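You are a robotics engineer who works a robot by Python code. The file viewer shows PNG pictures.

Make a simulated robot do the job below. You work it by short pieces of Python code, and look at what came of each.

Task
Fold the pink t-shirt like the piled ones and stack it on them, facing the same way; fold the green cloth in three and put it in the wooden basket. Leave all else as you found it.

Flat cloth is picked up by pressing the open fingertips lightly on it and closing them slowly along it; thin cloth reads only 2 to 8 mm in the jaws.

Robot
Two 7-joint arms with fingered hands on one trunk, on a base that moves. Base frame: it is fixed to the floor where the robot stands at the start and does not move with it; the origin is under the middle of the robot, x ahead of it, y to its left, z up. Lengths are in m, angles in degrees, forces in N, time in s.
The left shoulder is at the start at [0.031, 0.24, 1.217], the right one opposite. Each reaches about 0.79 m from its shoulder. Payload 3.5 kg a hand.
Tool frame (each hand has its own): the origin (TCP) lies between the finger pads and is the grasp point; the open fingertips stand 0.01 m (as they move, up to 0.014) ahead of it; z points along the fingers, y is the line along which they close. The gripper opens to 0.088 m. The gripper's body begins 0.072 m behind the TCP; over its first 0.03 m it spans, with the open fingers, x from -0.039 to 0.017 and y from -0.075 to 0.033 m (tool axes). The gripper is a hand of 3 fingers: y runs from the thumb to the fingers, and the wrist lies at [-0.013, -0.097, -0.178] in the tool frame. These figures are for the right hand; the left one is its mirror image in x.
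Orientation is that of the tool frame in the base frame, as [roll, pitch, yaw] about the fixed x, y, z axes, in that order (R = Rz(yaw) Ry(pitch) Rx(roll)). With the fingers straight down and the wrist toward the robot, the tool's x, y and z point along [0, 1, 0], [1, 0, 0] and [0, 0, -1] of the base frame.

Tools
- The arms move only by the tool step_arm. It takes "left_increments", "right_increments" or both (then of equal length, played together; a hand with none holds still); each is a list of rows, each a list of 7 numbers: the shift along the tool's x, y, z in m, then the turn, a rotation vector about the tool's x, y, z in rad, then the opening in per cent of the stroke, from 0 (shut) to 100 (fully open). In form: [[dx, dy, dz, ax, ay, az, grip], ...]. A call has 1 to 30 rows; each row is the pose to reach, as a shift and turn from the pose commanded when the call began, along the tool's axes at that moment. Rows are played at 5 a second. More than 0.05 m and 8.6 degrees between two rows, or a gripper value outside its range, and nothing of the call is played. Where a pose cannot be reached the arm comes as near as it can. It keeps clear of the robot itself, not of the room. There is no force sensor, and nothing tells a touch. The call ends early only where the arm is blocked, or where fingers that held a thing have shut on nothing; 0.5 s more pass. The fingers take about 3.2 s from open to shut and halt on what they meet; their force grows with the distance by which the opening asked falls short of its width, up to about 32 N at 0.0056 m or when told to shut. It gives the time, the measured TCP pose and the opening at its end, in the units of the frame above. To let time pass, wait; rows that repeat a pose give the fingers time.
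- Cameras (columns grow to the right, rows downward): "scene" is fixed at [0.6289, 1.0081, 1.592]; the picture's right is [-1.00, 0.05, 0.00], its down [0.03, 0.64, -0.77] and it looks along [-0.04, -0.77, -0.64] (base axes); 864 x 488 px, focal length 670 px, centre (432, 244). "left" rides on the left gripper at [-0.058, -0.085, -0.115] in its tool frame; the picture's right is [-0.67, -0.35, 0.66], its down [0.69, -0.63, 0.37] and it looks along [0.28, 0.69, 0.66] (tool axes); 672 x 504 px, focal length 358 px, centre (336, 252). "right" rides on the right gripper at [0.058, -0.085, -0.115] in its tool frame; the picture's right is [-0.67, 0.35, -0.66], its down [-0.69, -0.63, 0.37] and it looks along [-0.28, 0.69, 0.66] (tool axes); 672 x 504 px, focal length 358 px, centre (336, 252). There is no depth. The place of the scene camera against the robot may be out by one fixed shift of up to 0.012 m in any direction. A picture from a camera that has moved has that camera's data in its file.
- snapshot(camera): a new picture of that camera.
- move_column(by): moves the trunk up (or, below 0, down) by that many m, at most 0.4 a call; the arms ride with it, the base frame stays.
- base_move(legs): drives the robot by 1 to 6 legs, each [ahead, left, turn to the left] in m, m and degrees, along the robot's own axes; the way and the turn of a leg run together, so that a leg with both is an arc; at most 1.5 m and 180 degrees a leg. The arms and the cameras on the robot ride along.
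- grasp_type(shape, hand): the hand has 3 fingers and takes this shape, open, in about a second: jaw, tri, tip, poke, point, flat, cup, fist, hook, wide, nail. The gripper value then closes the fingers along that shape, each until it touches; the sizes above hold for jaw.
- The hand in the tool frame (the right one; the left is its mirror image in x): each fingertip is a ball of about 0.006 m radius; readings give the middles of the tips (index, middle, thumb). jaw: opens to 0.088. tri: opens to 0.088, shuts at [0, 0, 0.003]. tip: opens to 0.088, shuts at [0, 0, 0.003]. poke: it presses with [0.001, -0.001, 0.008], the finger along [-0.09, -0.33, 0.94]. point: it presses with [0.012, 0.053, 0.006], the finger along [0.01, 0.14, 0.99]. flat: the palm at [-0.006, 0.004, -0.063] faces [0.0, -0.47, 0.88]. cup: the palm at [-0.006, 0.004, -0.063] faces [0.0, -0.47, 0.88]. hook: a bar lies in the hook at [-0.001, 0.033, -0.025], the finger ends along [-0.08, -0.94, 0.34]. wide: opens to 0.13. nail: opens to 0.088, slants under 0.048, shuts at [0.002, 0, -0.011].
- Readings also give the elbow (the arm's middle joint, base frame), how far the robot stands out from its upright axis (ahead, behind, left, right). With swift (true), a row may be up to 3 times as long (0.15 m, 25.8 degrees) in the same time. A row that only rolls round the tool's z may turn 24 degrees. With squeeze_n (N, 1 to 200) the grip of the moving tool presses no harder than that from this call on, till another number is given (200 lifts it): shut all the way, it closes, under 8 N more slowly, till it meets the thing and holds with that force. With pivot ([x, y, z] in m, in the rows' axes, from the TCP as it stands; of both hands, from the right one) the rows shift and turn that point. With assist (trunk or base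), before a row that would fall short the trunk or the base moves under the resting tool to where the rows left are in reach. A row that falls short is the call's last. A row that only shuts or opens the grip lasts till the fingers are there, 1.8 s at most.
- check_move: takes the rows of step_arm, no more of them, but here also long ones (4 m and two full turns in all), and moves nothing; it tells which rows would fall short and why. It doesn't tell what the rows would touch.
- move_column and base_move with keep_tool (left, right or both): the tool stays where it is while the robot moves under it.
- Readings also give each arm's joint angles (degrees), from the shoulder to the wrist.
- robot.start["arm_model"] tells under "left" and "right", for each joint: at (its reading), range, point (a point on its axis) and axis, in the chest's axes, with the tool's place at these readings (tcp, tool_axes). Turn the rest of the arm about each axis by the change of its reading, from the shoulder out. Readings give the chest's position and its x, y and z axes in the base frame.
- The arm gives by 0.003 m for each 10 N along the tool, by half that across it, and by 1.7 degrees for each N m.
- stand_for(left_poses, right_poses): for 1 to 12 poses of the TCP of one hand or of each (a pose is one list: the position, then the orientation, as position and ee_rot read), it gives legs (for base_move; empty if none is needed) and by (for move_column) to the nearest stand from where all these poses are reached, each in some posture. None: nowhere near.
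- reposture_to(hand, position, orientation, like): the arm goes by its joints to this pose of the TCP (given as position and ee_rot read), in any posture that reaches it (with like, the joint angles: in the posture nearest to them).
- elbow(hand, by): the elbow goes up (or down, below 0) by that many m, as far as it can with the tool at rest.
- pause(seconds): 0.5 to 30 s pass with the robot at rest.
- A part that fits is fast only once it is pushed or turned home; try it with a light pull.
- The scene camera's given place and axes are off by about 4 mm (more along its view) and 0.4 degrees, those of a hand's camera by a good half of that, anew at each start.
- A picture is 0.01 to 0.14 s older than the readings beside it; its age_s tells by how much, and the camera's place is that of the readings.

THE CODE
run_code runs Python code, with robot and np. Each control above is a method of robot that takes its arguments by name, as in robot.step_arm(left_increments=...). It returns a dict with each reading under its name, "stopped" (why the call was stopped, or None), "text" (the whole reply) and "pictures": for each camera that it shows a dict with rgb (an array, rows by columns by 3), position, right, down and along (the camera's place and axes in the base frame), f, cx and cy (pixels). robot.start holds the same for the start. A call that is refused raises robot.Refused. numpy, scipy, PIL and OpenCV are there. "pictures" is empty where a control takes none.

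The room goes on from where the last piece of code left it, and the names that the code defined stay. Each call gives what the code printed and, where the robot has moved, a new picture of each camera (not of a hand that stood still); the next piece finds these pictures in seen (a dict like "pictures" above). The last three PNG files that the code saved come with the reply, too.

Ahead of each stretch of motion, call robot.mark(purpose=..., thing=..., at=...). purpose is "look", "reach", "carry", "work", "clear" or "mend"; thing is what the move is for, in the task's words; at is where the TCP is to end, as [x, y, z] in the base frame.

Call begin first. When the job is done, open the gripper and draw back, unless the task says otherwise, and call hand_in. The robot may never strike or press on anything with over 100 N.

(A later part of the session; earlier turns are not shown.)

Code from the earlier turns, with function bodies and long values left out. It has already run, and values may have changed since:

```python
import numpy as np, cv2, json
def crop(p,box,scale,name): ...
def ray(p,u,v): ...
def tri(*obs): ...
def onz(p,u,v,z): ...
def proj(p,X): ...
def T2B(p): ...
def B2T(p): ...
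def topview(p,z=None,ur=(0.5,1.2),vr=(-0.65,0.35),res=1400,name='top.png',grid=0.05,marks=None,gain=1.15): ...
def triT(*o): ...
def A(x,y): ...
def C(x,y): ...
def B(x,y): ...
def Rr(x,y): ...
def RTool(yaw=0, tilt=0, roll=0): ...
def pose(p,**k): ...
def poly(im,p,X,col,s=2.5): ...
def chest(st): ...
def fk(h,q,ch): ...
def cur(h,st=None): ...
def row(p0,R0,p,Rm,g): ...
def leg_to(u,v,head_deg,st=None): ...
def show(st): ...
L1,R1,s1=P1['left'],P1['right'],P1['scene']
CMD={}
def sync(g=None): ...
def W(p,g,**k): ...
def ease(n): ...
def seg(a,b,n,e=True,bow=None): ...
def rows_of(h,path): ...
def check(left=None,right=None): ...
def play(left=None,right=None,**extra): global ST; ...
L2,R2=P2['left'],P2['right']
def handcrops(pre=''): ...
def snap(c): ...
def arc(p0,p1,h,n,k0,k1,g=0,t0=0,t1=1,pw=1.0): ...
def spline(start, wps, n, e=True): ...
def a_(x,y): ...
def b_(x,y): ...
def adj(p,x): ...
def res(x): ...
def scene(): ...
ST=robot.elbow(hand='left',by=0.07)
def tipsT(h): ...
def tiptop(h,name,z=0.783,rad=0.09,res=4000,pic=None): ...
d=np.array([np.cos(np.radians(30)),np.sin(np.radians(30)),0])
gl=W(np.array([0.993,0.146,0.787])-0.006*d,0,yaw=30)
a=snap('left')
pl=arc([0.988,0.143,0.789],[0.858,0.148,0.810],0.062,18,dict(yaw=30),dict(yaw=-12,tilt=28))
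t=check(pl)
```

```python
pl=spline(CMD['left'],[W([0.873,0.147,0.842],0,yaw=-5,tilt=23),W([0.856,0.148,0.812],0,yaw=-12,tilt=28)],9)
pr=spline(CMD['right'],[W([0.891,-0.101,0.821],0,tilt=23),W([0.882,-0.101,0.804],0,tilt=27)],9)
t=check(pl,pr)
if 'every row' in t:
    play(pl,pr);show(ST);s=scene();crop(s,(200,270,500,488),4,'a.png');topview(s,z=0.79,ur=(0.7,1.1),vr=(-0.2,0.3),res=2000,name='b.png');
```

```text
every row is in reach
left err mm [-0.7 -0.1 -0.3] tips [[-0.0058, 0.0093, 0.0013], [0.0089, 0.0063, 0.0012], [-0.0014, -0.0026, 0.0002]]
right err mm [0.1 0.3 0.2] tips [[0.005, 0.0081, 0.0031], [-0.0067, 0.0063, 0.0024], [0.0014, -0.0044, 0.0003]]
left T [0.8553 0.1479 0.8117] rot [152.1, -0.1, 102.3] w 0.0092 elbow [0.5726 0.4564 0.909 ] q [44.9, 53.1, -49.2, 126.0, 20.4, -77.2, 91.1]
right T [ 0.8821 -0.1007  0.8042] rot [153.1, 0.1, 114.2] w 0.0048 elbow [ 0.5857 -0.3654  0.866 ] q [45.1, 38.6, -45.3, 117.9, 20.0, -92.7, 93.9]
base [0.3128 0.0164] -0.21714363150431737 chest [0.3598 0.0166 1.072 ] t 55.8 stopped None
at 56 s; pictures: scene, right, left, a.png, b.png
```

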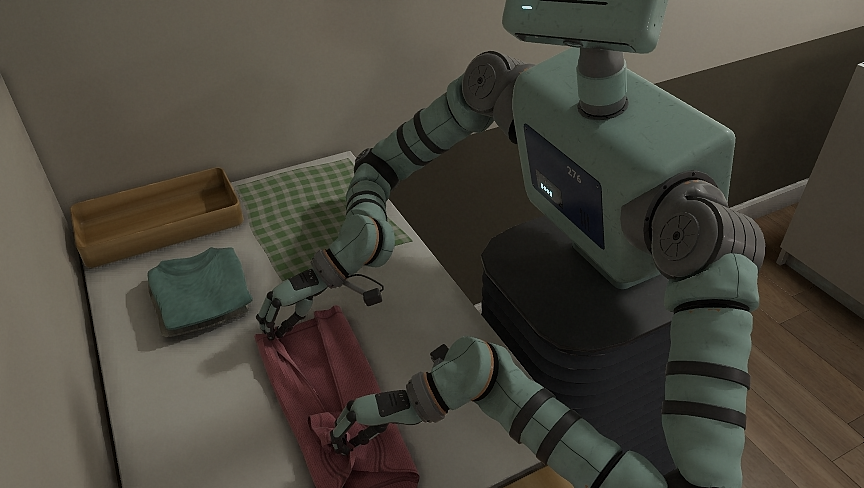

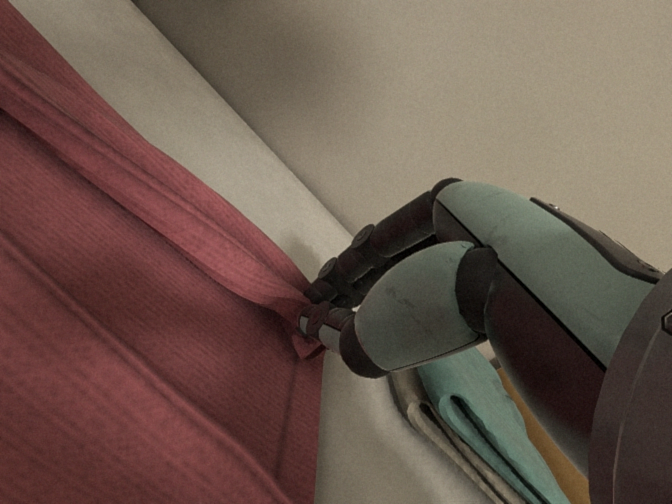

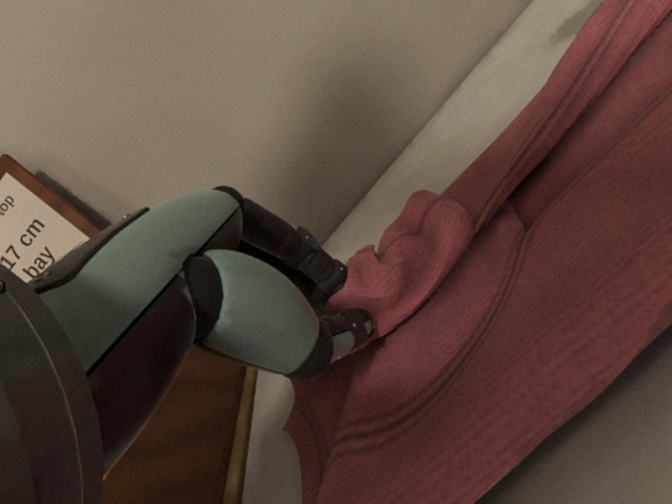

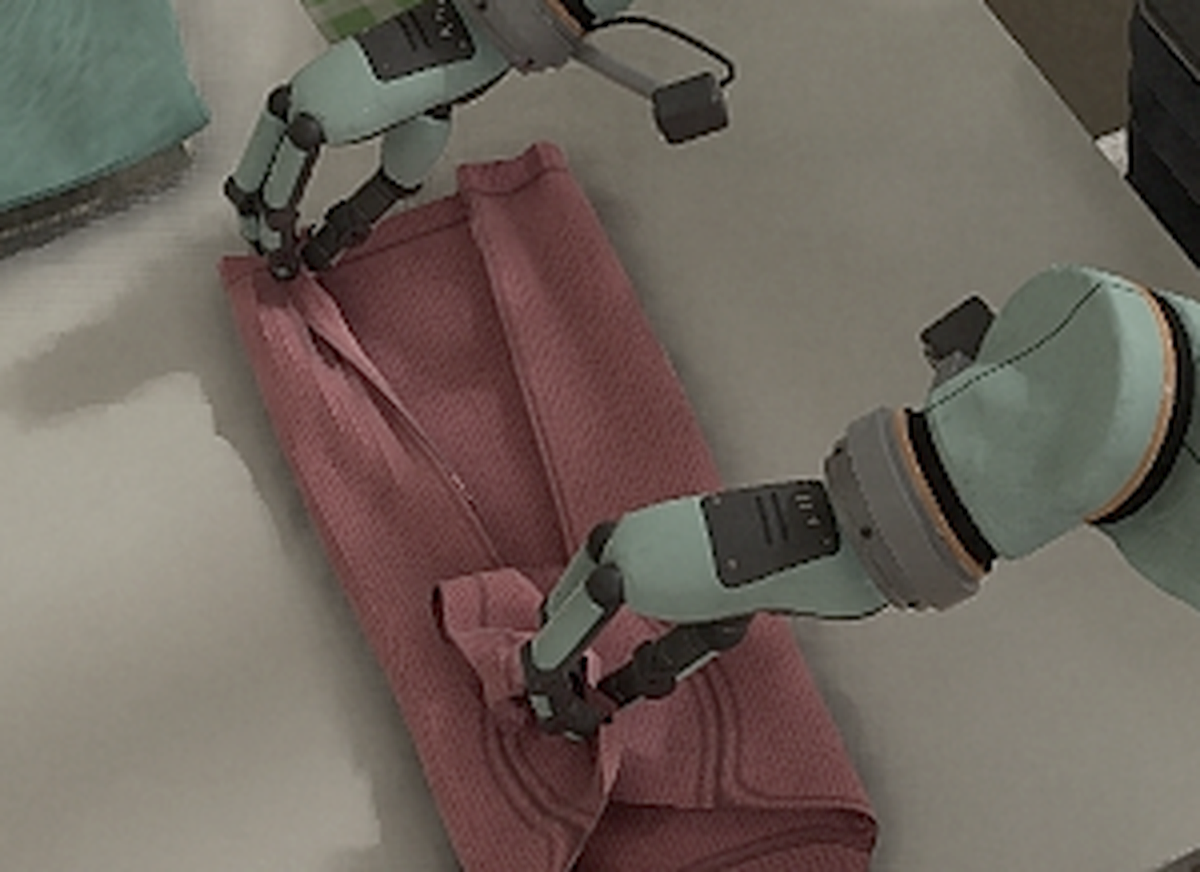

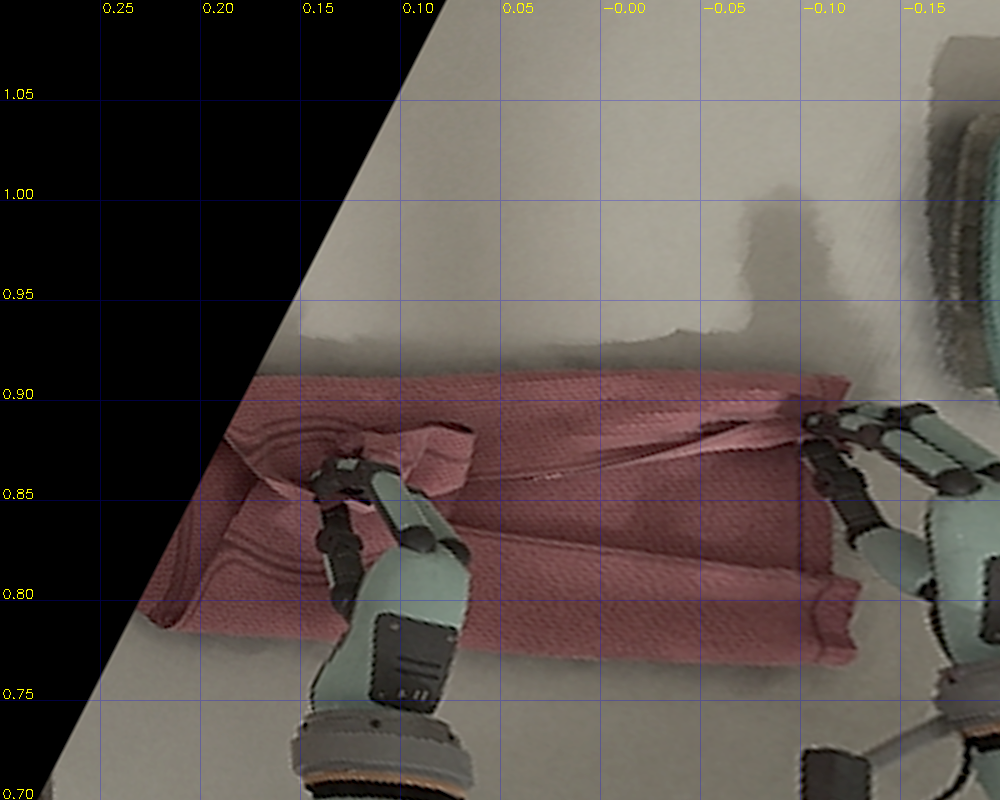

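```python
robot.mark(purpose='clear',thing='pink t-shirt',at=list(T2B([0.83,0.135,0.87])))
pl=seg(CMD['left'],W([0.846,0.147,0.815],25,yaw=-10,tilt=16),5,e=False)
pr=seg(CMD['right'],W([0.871,-0.101,0.804],22,tilt=14),5,e=False)
pl+=spline(pl[-1],[W([0.820,0.140,0.813],27,yaw=-6,tilt=3),W([0.812,0.137,0.835],30,yaw=-3),W([0.825,0.132,0.875],30)],11)
pr+=spline(pr[-1],[W([0.843,-0.101,0.803],22,tilt=0),W([0.836,-0.101,0.825],26),W([0.84,-0.11,0.875],30)],11)
t=check(pl,pr)
if 'every row' in t:
    play(pl,pr);show(ST);s=scene();crop(s,(200,270,500,488),4,'a.png');topview(s,z=0.79,ur=(0.7,1.1),vr=(-0.2,0.3),res=2000,name='b.png');
```

```text
every row is in reach
left err mm [-0.2 -0.5 -0.2] tips [[-0.0058, 0.0197, 0.003], [0.0092, 0.0191, 0.0037], [0.0005, -0.0196, 0.003]]
right err mm [ 0.3 -0.1 -0.4] tips [[0.0051, 0.0194, 0.0028], [-0.009, 0.019, 0.0025], [0.0009, -0.02, 0.0019]]
left T [0.8248 0.1315 0.8748] rot [180.0, 0.1, 114.0] w 0.0259 elbow [0.6541 0.4109 0.971 ] q [67.1, 48.4, -45.5, 124.0, 83.2, -123.1, 114.5]
right T [ 0.8403 -0.1101  0.8746] rot [179.9, 0.0, 114.0] w 0.0263 elbow [ 0.6344 -0.3424  0.902 ] q [56.3, 35.8, -29.1, 120.7, 80.1, -136.3, 105.6]
base [0.3128 0.0164] -0.21714363150431737 chest [0.3604 0.0162 1.0719] t 59.4 stopped None
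at 59 s; pictures: scene, right, left, a.png, b.png
```

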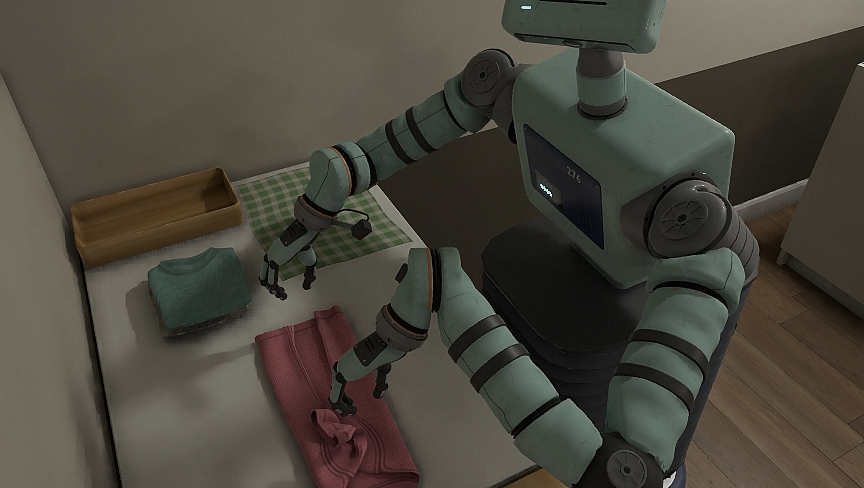

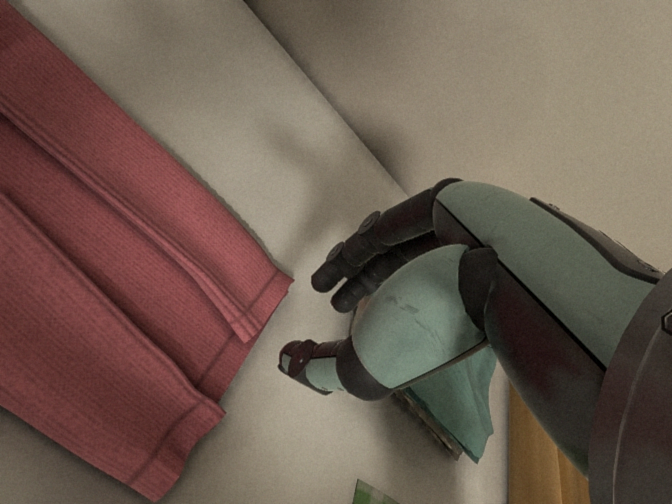

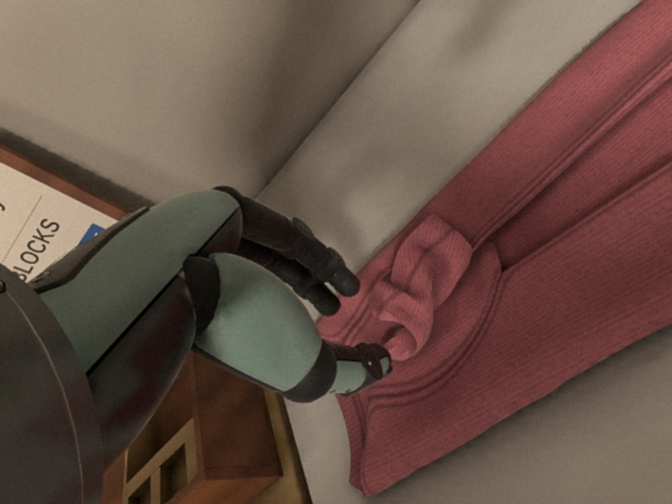

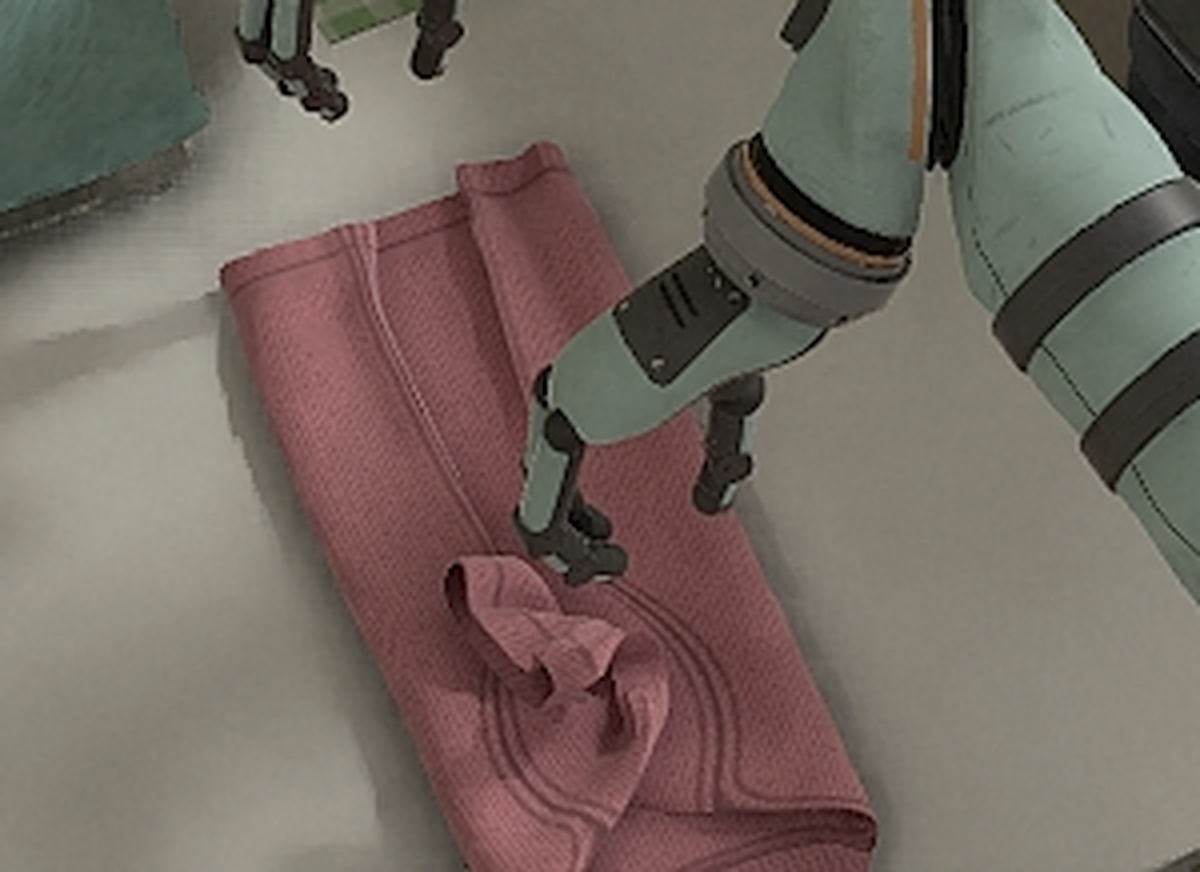

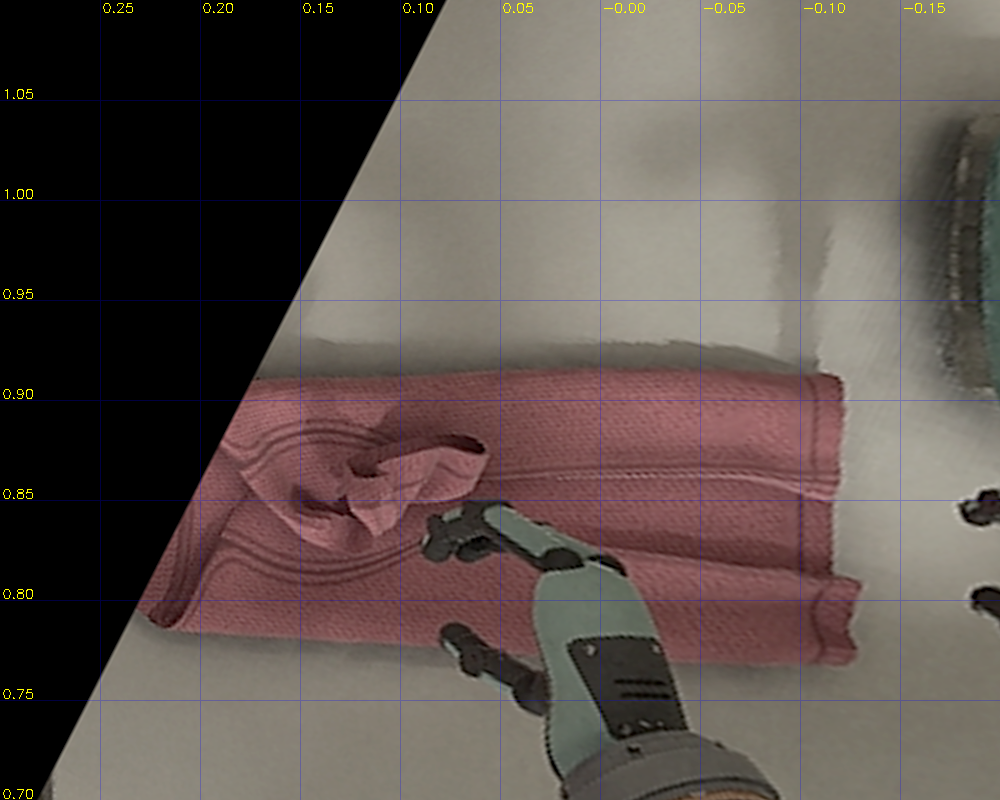

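```python
s6=scene();L6=seen['left'];R6=seen['right']
crop(s6,(290,385,400,488),9,'a.png');crop(L6,(300,190,520,420),4.5,'b.png')
```

```text
at 59 s; pictures: a.png, b.png
```

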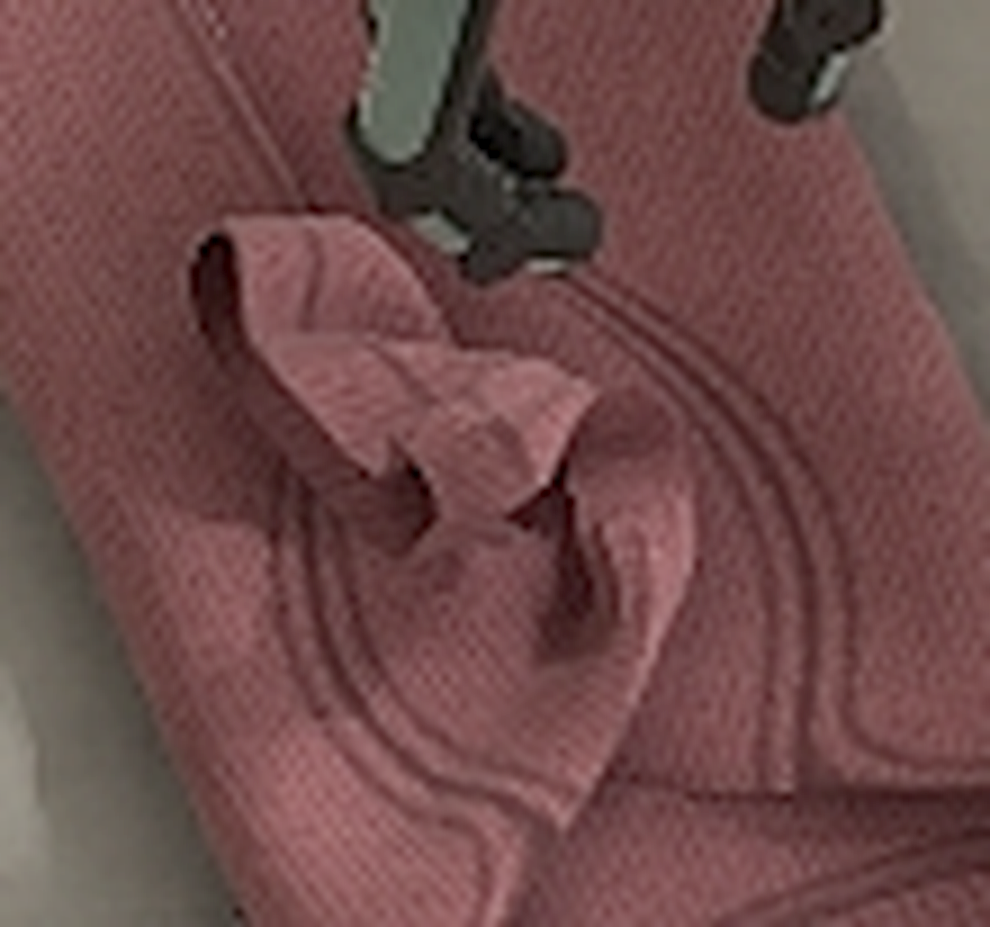

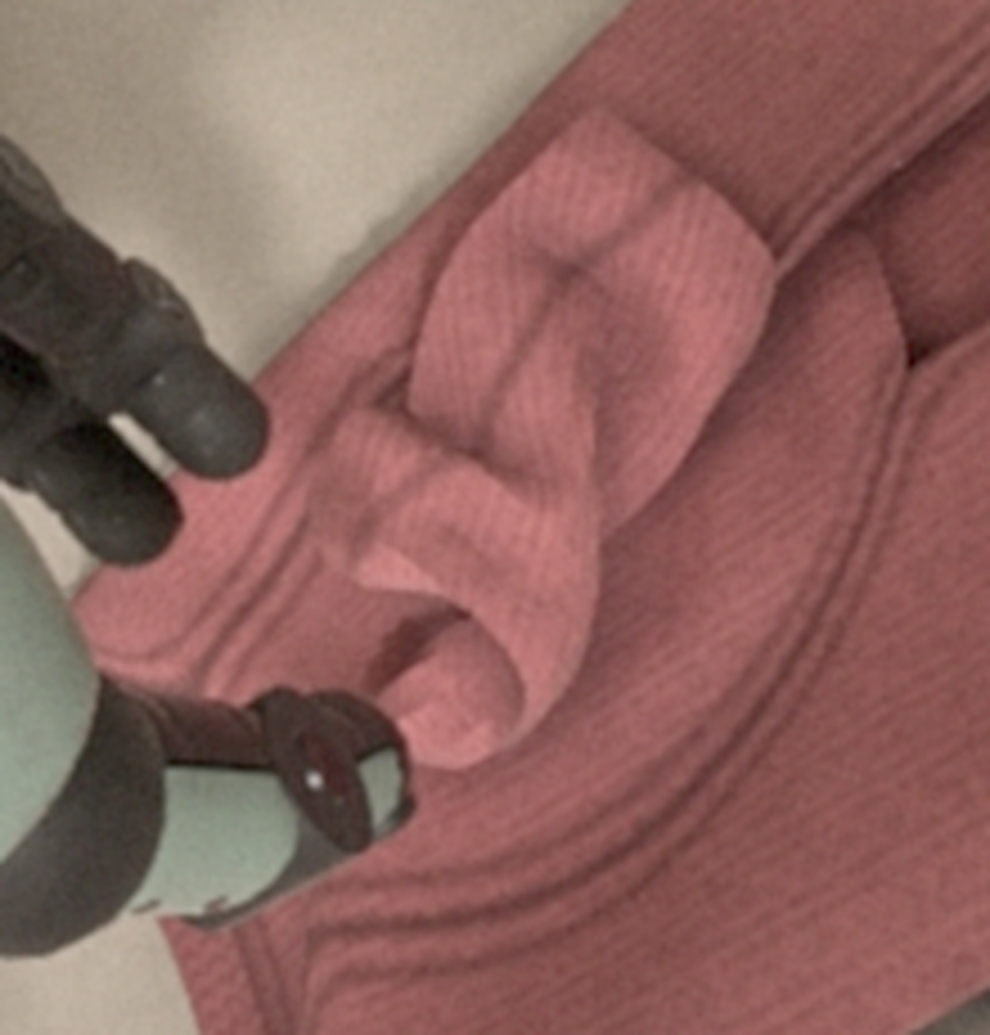

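```python
def a_(x,y): return (s6,290+x/9,385+y/9)
def b_(x,y): return (L6,300+x/4.5,190+y/4.5)
print('cuff low corner',triT(a_(222,222),b_(595,112)))
print('cuff seam right',triT(a_(318,220),b_(700,180)))
print('cuff notch',triT(a_(385,475),b_(410,412)))
print('cuff top corner',triT(a_(440,520),b_(320,520)))
print('ridge',triT(a_(595,385),b_(580,660)))
print('seam corner far',triT(a_(490,850),b_(165,650)))
print('near seam corner',triT(a_(860,760),b_(310,930)))
print('armpit far',triT(a_(310,205),b_(785,265)))
```

```text
cuff low corner (array([0.878 , 0.0801, 0.8226]), array([0.0005, 0.0005]))
cuff seam right (array([0.8643, 0.078 , 0.8134]), array([0.0021, 0.0021]))
cuff notch (array([0.8704, 0.1265, 0.8125]), array([0.0009, 0.0009]))
cuff top corner (array([0.8653, 0.1429, 0.818 ]), array([0.0012, 0.0012]))
ridge (array([0.8327, 0.1257, 0.8073]), array([0.0031, 0.0031]))
seam corner far (array([0.8773, 0.1845, 0.8013]), array([0.0009, 0.0009]))
near seam corner (array([0.8267, 0.1884, 0.7933]), array([0.0056, 0.0056]))
armpit far (array([0.8589, 0.0738, 0.8033]), array([0.0047, 0.0047]))
at 59 s; pictures: none, as the robot has not moved
```

```python
robot.mark(purpose='mend',thing='pink t-shirt',at=list(T2B([0.77,0.108,0.817])))
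pl=spline(CMD['left'],[W([0.862,0.113,0.85],56,tilt=-10),W([0.868,0.109,0.820],60,tilt=-12)],7)
pl+=spline(pl[-1],[W([0.83,0.109,0.8185],60,tilt=-12),W([0.772,0.108,0.816],60,tilt=-12),W([0.765,0.112,0.835],60,tilt=-10),W([0.79,0.15,0.885],50,tilt=-3)],18)
t=check(pl)
if 'every row' in t:
    play(pl);show(ST);s=scene();crop(s,(200,270,500,488),4,'a.png');topview(s,z=0.79,ur=(0.7,1.1),vr=(-0.2,0.3),res=2000,name='b.png');
```

```text
every row is in reach
left err mm [-0.1 -0.2  0. ] tips [[-0.0053, 0.0277, 0.0037], [0.0086, 0.0282, 0.0035], [0.0003, -0.0292, 0.0028]]
left T [0.7899 0.1498 0.885 ] rot [-176.8, -0.2, 114.4] w 0.0448 elbow [0.6456 0.4333 0.993 ] q [68.3, 54.4, -45.4, 130.7, 92.9, -126.2, 121.0]
right T [ 0.8401 -0.1102  0.8747] rot [179.9, 0.0, 114.0] w 0.0263 elbow [ 0.6344 -0.3424  0.902 ] q [56.2, 35.8, -29.1, 120.7, 80.0, -136.2, 105.6]
base [0.3128 0.0164] -0.21714363150431737 chest [0.3601 0.0164 1.0722] t 65.0 stopped None
at 65 s; pictures: scene, left, a.png, b.png
```

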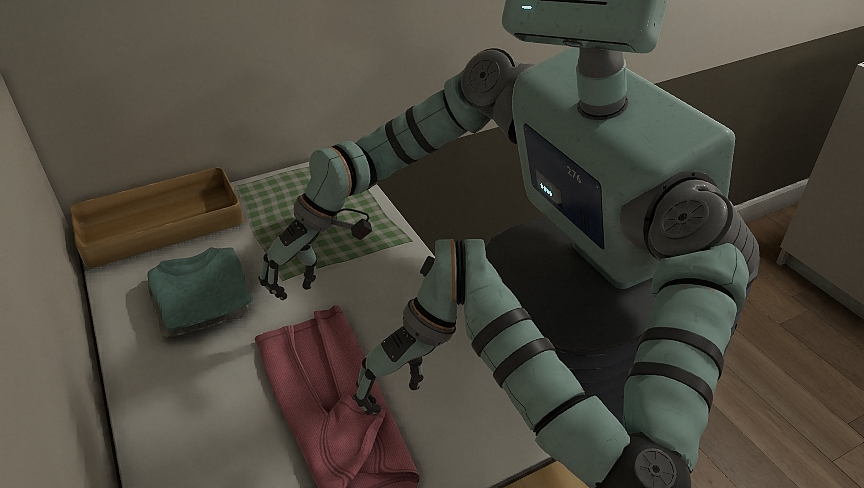

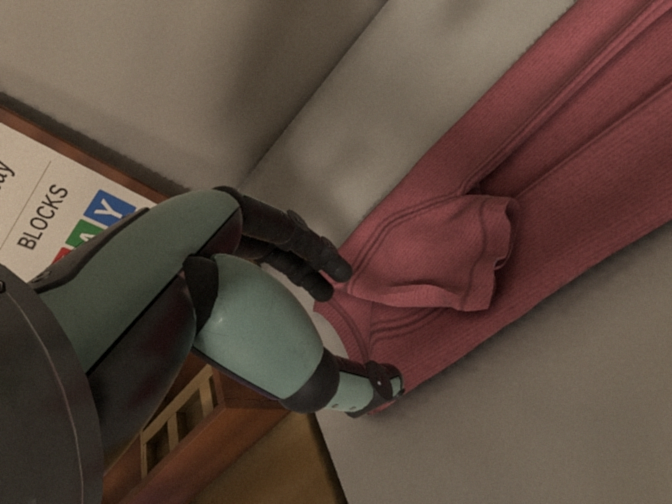

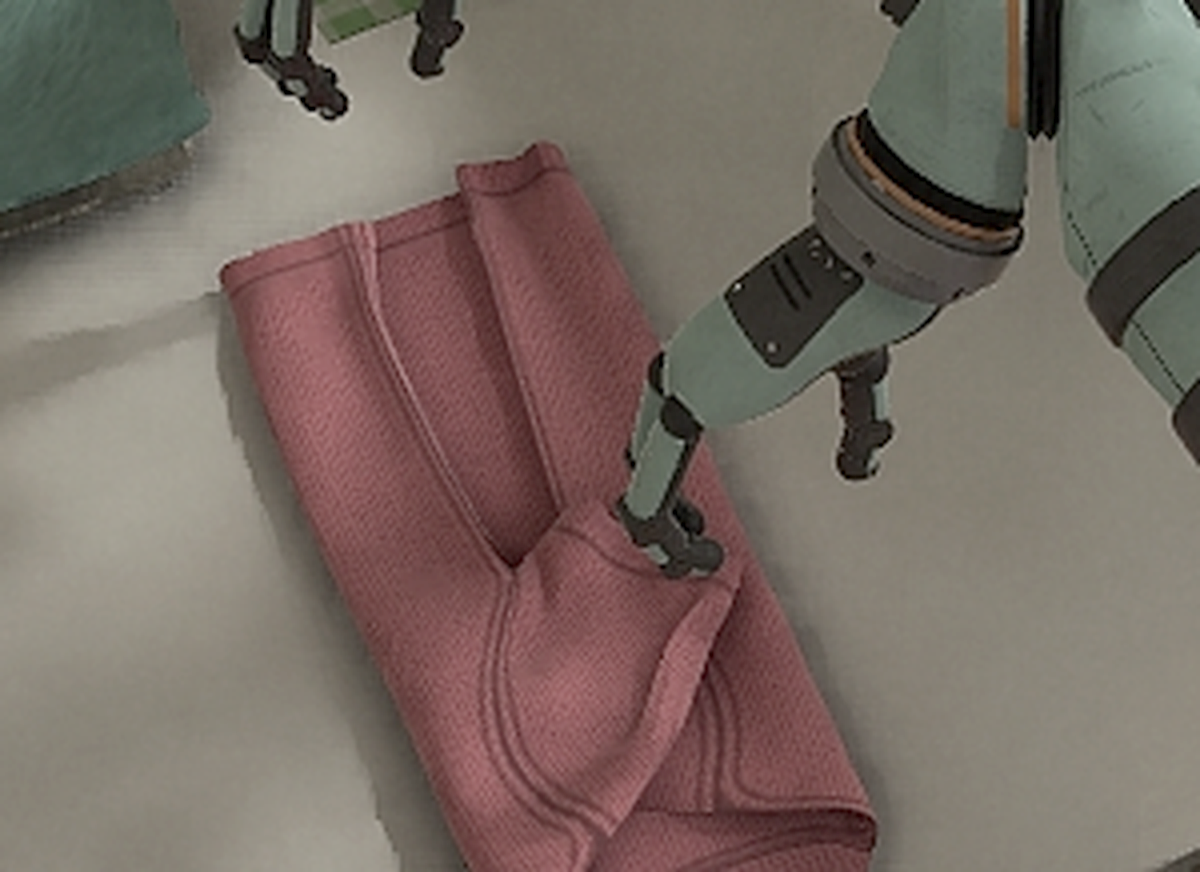

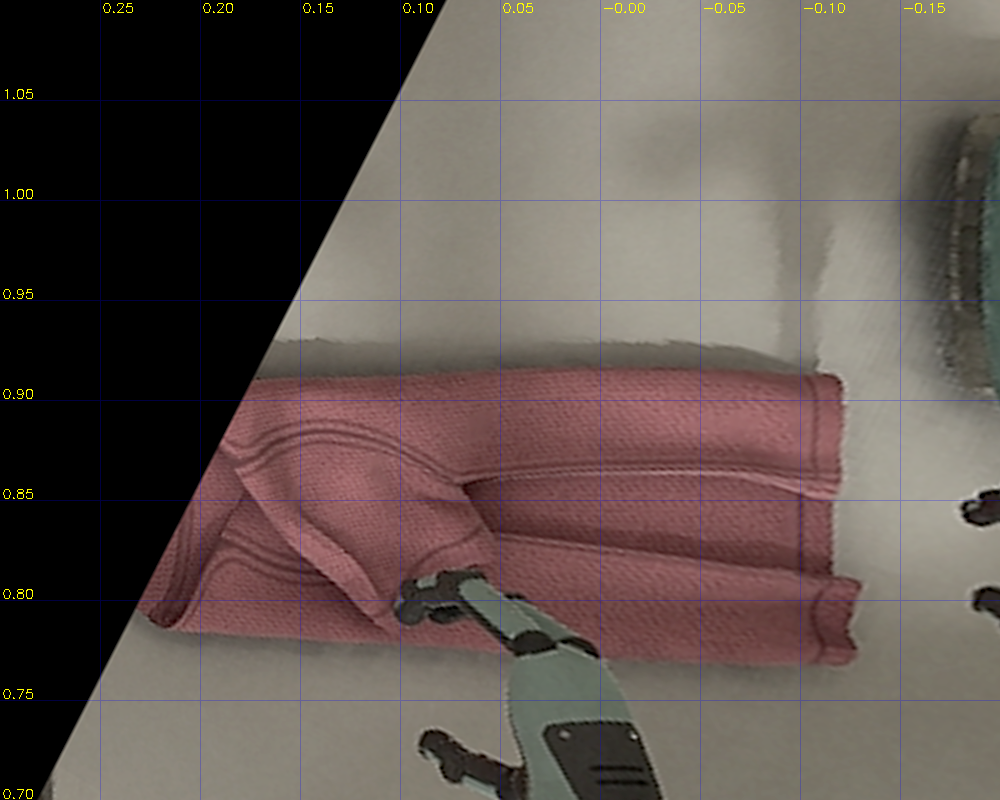

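```python
gr=W([0.843,0.203,0.825],32,yaw=85)
pr=spline(CMD['right'],[W([0.85,0.05,0.885],32,yaw=45),W([0.845,0.18,0.86],32,yaw=78),gr],16)
pl=spline(CMD['left'],[W([0.77,0.35,0.93],30,yaw=0)],11);pl+=[pl[-1]]*5
t=check(pl,pr)
print(robot.check_move(right_increments=rows_of('right',[gr,W([0.843,0.205,0.786],32,yaw=85)]))['text'])
```

```text
every row is in reach
right hand would fall short: row 2 (row 2: the arm would meet the other arm; short by 0.035 m and 0.0 degrees; the last pose is in reach with the trunk moved by -0.05 m; with assist the robot looks for a place from which the rows are in reach)
right fingertips at the last pose, as now bent (base frame): [[0.674, 0.549, 0.783], [0.687, 0.553, 0.783], [0.692, 0.514, 0.784]]
at 65 s; pictures: scene
```

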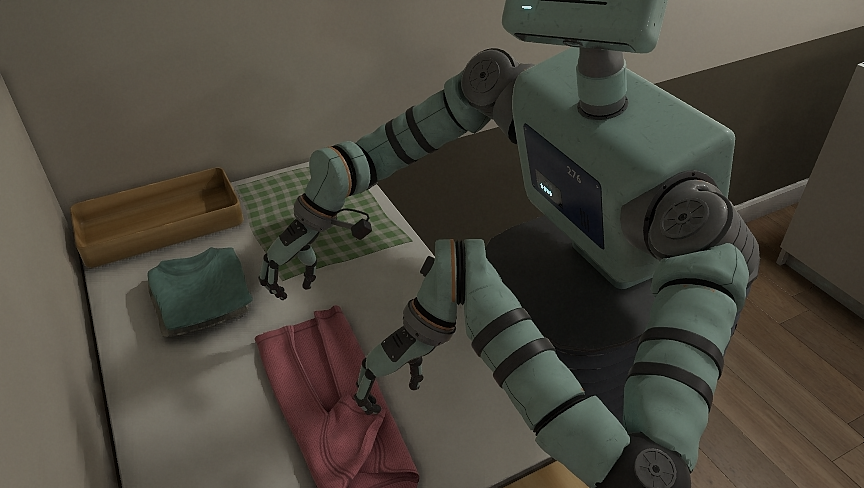

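```python
L7=seen['left']
print('box top near-right corner',triT((L6,216,480),(L7,218,406)))
print('card corner',triT((L1,203,163),(L2,123,148)))
crop(L6,(80,300,380,504),3.5,'a.png');crop(L7,(80,300,380,504),3.5,'b.png')
```

```text
box top near-right corner (array([0.8324, 0.2846, 0.8457]), array([0.006, 0.006]))
card corner (array([1.0732, 0.3007, 0.862 ]), array([0.0021, 0.0021]))
at 65 s; pictures: a.png, b.png
```

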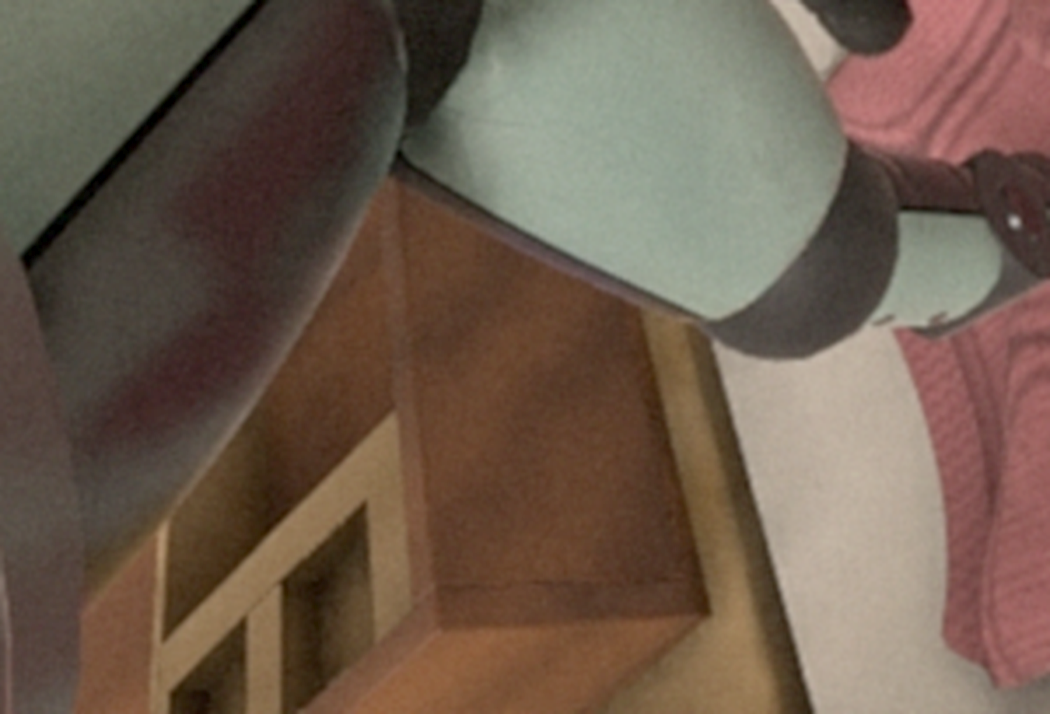

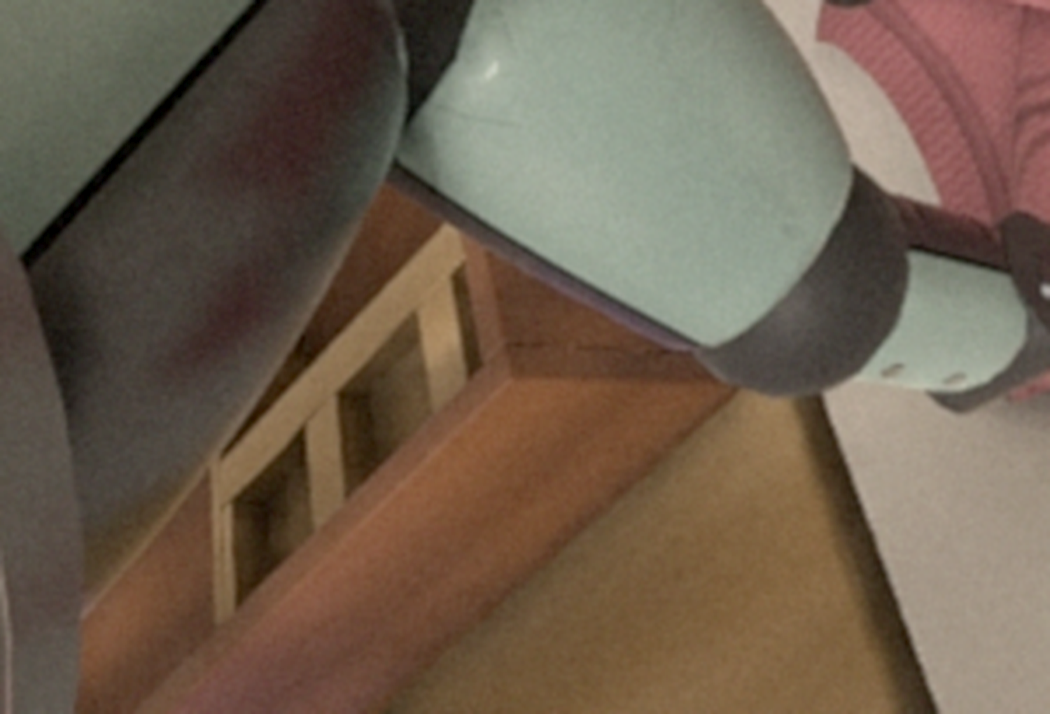

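```python
print('top corner',triT((L6,80+440/3.5,300+628/3.5),(L7,80+512/3.5,300+377/3.5)))
for z in (0.74,0.76,0.78): print(z,B2T(onz(L6,80+708/3.5,300+612/3.5,z)))
```

```text
top corner (array([0.8357, 0.2917, 0.8409]), array([0., 0.]))
0.74 [0.8522 0.3291 0.74  ]
0.76 [0.8432 0.3086 0.76  ]
0.78 [0.8341 0.2882 0.78  ]
at 65 s; pictures: none, as the robot has not moved
```

```python
robot.mark(purpose='reach',thing='pink t-shirt',at=list(gr[0]))
play(pl,pr);show(ST);tiptop('right','a.png',z=0.787,rad=0.11);
s=scene();topview(s,z=0.79,ur=(0.7,1.1),vr=(-0.2,0.3),res=2000,name='b.png');
```

```text
left err mm [-0.8 -0.5  0.6] tips [[-0.0049, 0.0198, 0.0027], [0.0095, 0.0203, 0.0027], [0.0, -0.0206, 0.0018]]
right err mm [0.7 0.1 0.2] tips [[0.0053, 0.0203, 0.0031], [-0.0088, 0.0196, 0.0029], [0.0009, -0.02, 0.0019]]
left T [0.7692 0.3495 0.9306] rot [180.0, -0.1, 114.0] w 0.0274 elbow [0.4671 0.5509 1.036 ] q [21.3, 83.8, 7.3, 132.5, 95.9, -95.7, 76.8]
right T [0.8437 0.2031 0.8252] rot [180.0, -0.2, -160.7] w 0.0274 elbow [ 0.6806 -0.1274  0.9581] q [81.2, 0.9, -41.9, 58.7, 87.7, -83.2, -3.1]
base [0.3128 0.0164] -0.21714363150431737 chest [0.3599 0.0183 1.072 ] t 69.4 stopped None
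at 69 s; pictures: scene, right, left, a.png, b.png
```

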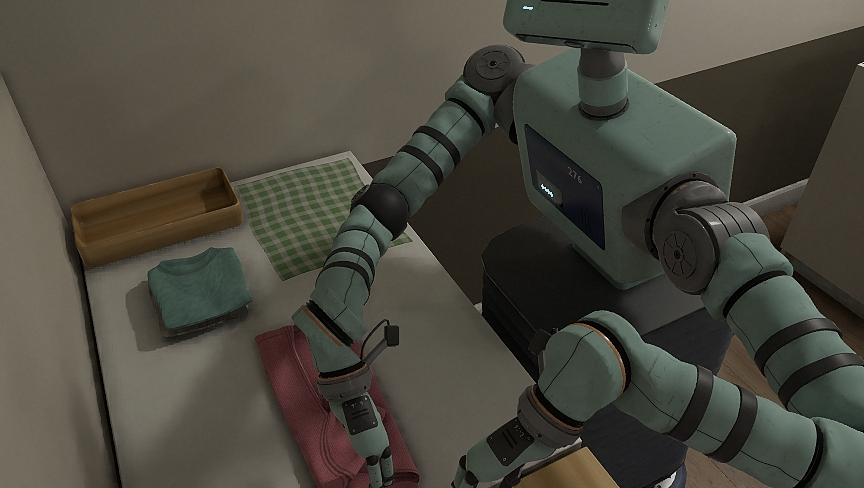

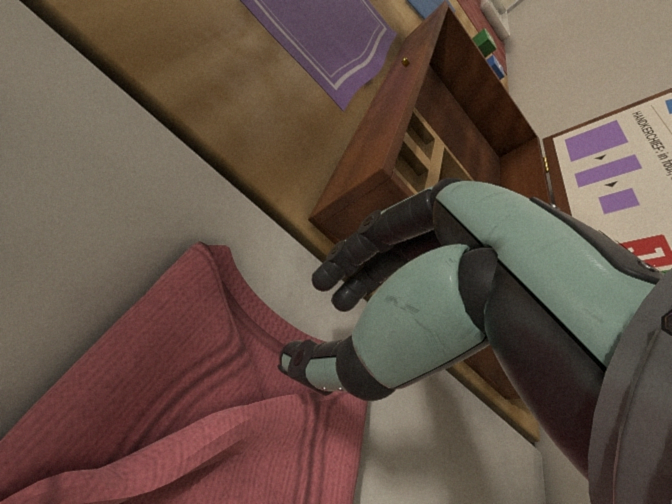

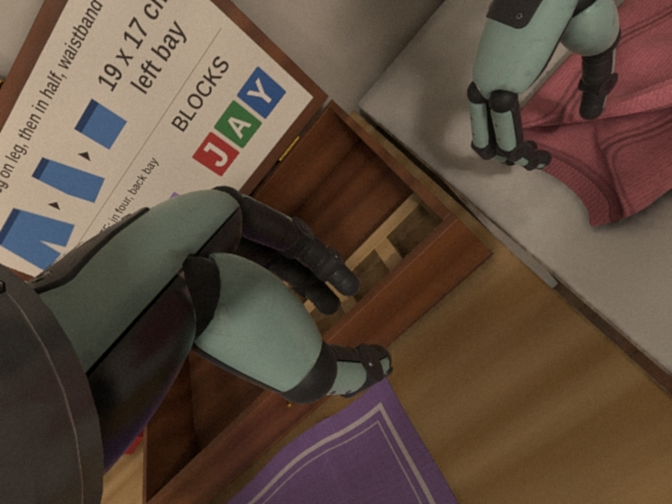

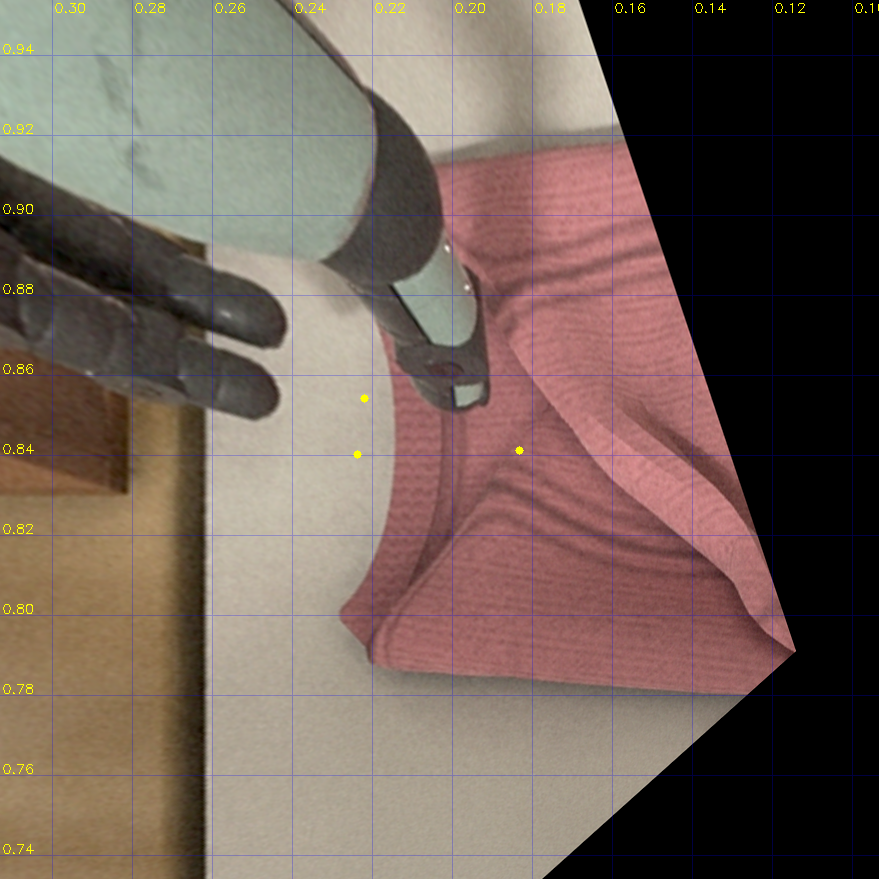

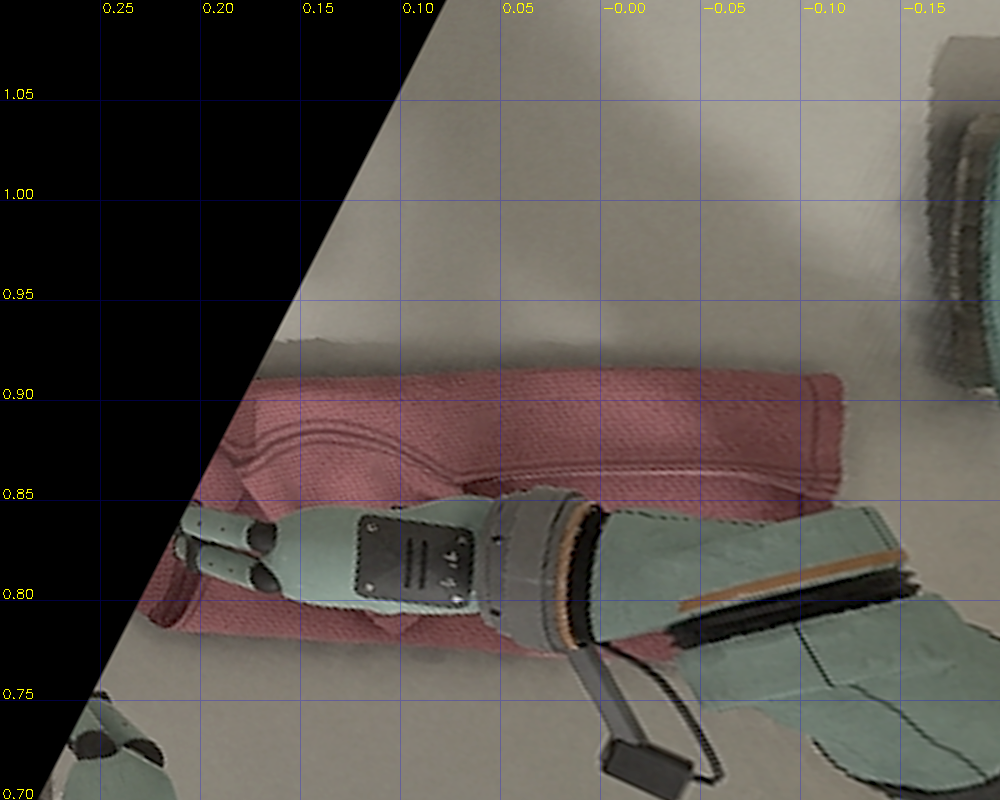

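```python
robot.mark(purpose='work',thing='pink t-shirt',at=list(T2B([0.846,0.192,0.79])))
k=dict(yaw=88,tilt=-2)
pr=spline(CMD['right'],[W([0.846,0.200,0.80],37,**k),W([0.846,0.200,0.7875],37,**k)],6)
gr=W([0.846,0.193,0.7875],0,**k)
pr+=[pr[-1]]+seg(pr[-1],gr,9,e=False)+[gr,gr]
t=check(None,pr)
if 'every row' in t:
    play(None,pr,squeeze_n=14);show(ST);b=snap('right');crop(b,(170,200,432,450),4,'a.png')
    a=snap('left');crop(a,(460,40,672,252),4,'b.png')
    s=scene();topview(s,z=0.79,ur=(0.7,1.1),vr=(-0.2,0.3),res=2000,name='c.png');
```

```text
every row is in reach
right err mm [0.1 0.9 2.8] tips [[0.0041, 0.0092, 0.0023], [-0.0086, 0.0067, 0.002], [0.0011, -0.002, -0.0004]]
left T [0.7686 0.3495 0.9309] rot [180.0, -0.1, 114.0] w 0.0274 elbow [0.4671 0.5509 1.036 ] q [21.4, 83.8, 7.2, 132.4, 95.9, -95.7, 76.8]
right T [0.8461 0.1939 0.7903] rot [-178.2, 0.0, -157.7] w 0.0074 elbow [ 0.6779 -0.1262  0.952 ] q [80.2, 0.4, -44.2, 53.7, 89.2, -80.8, -10.8]
base [0.3128 0.0164] -0.21714363150431737 chest [0.3589 0.0182 1.0717] t 73.9 stopped None
at 74 s; pictures: scene, right, a.png, b.png, c.png
```

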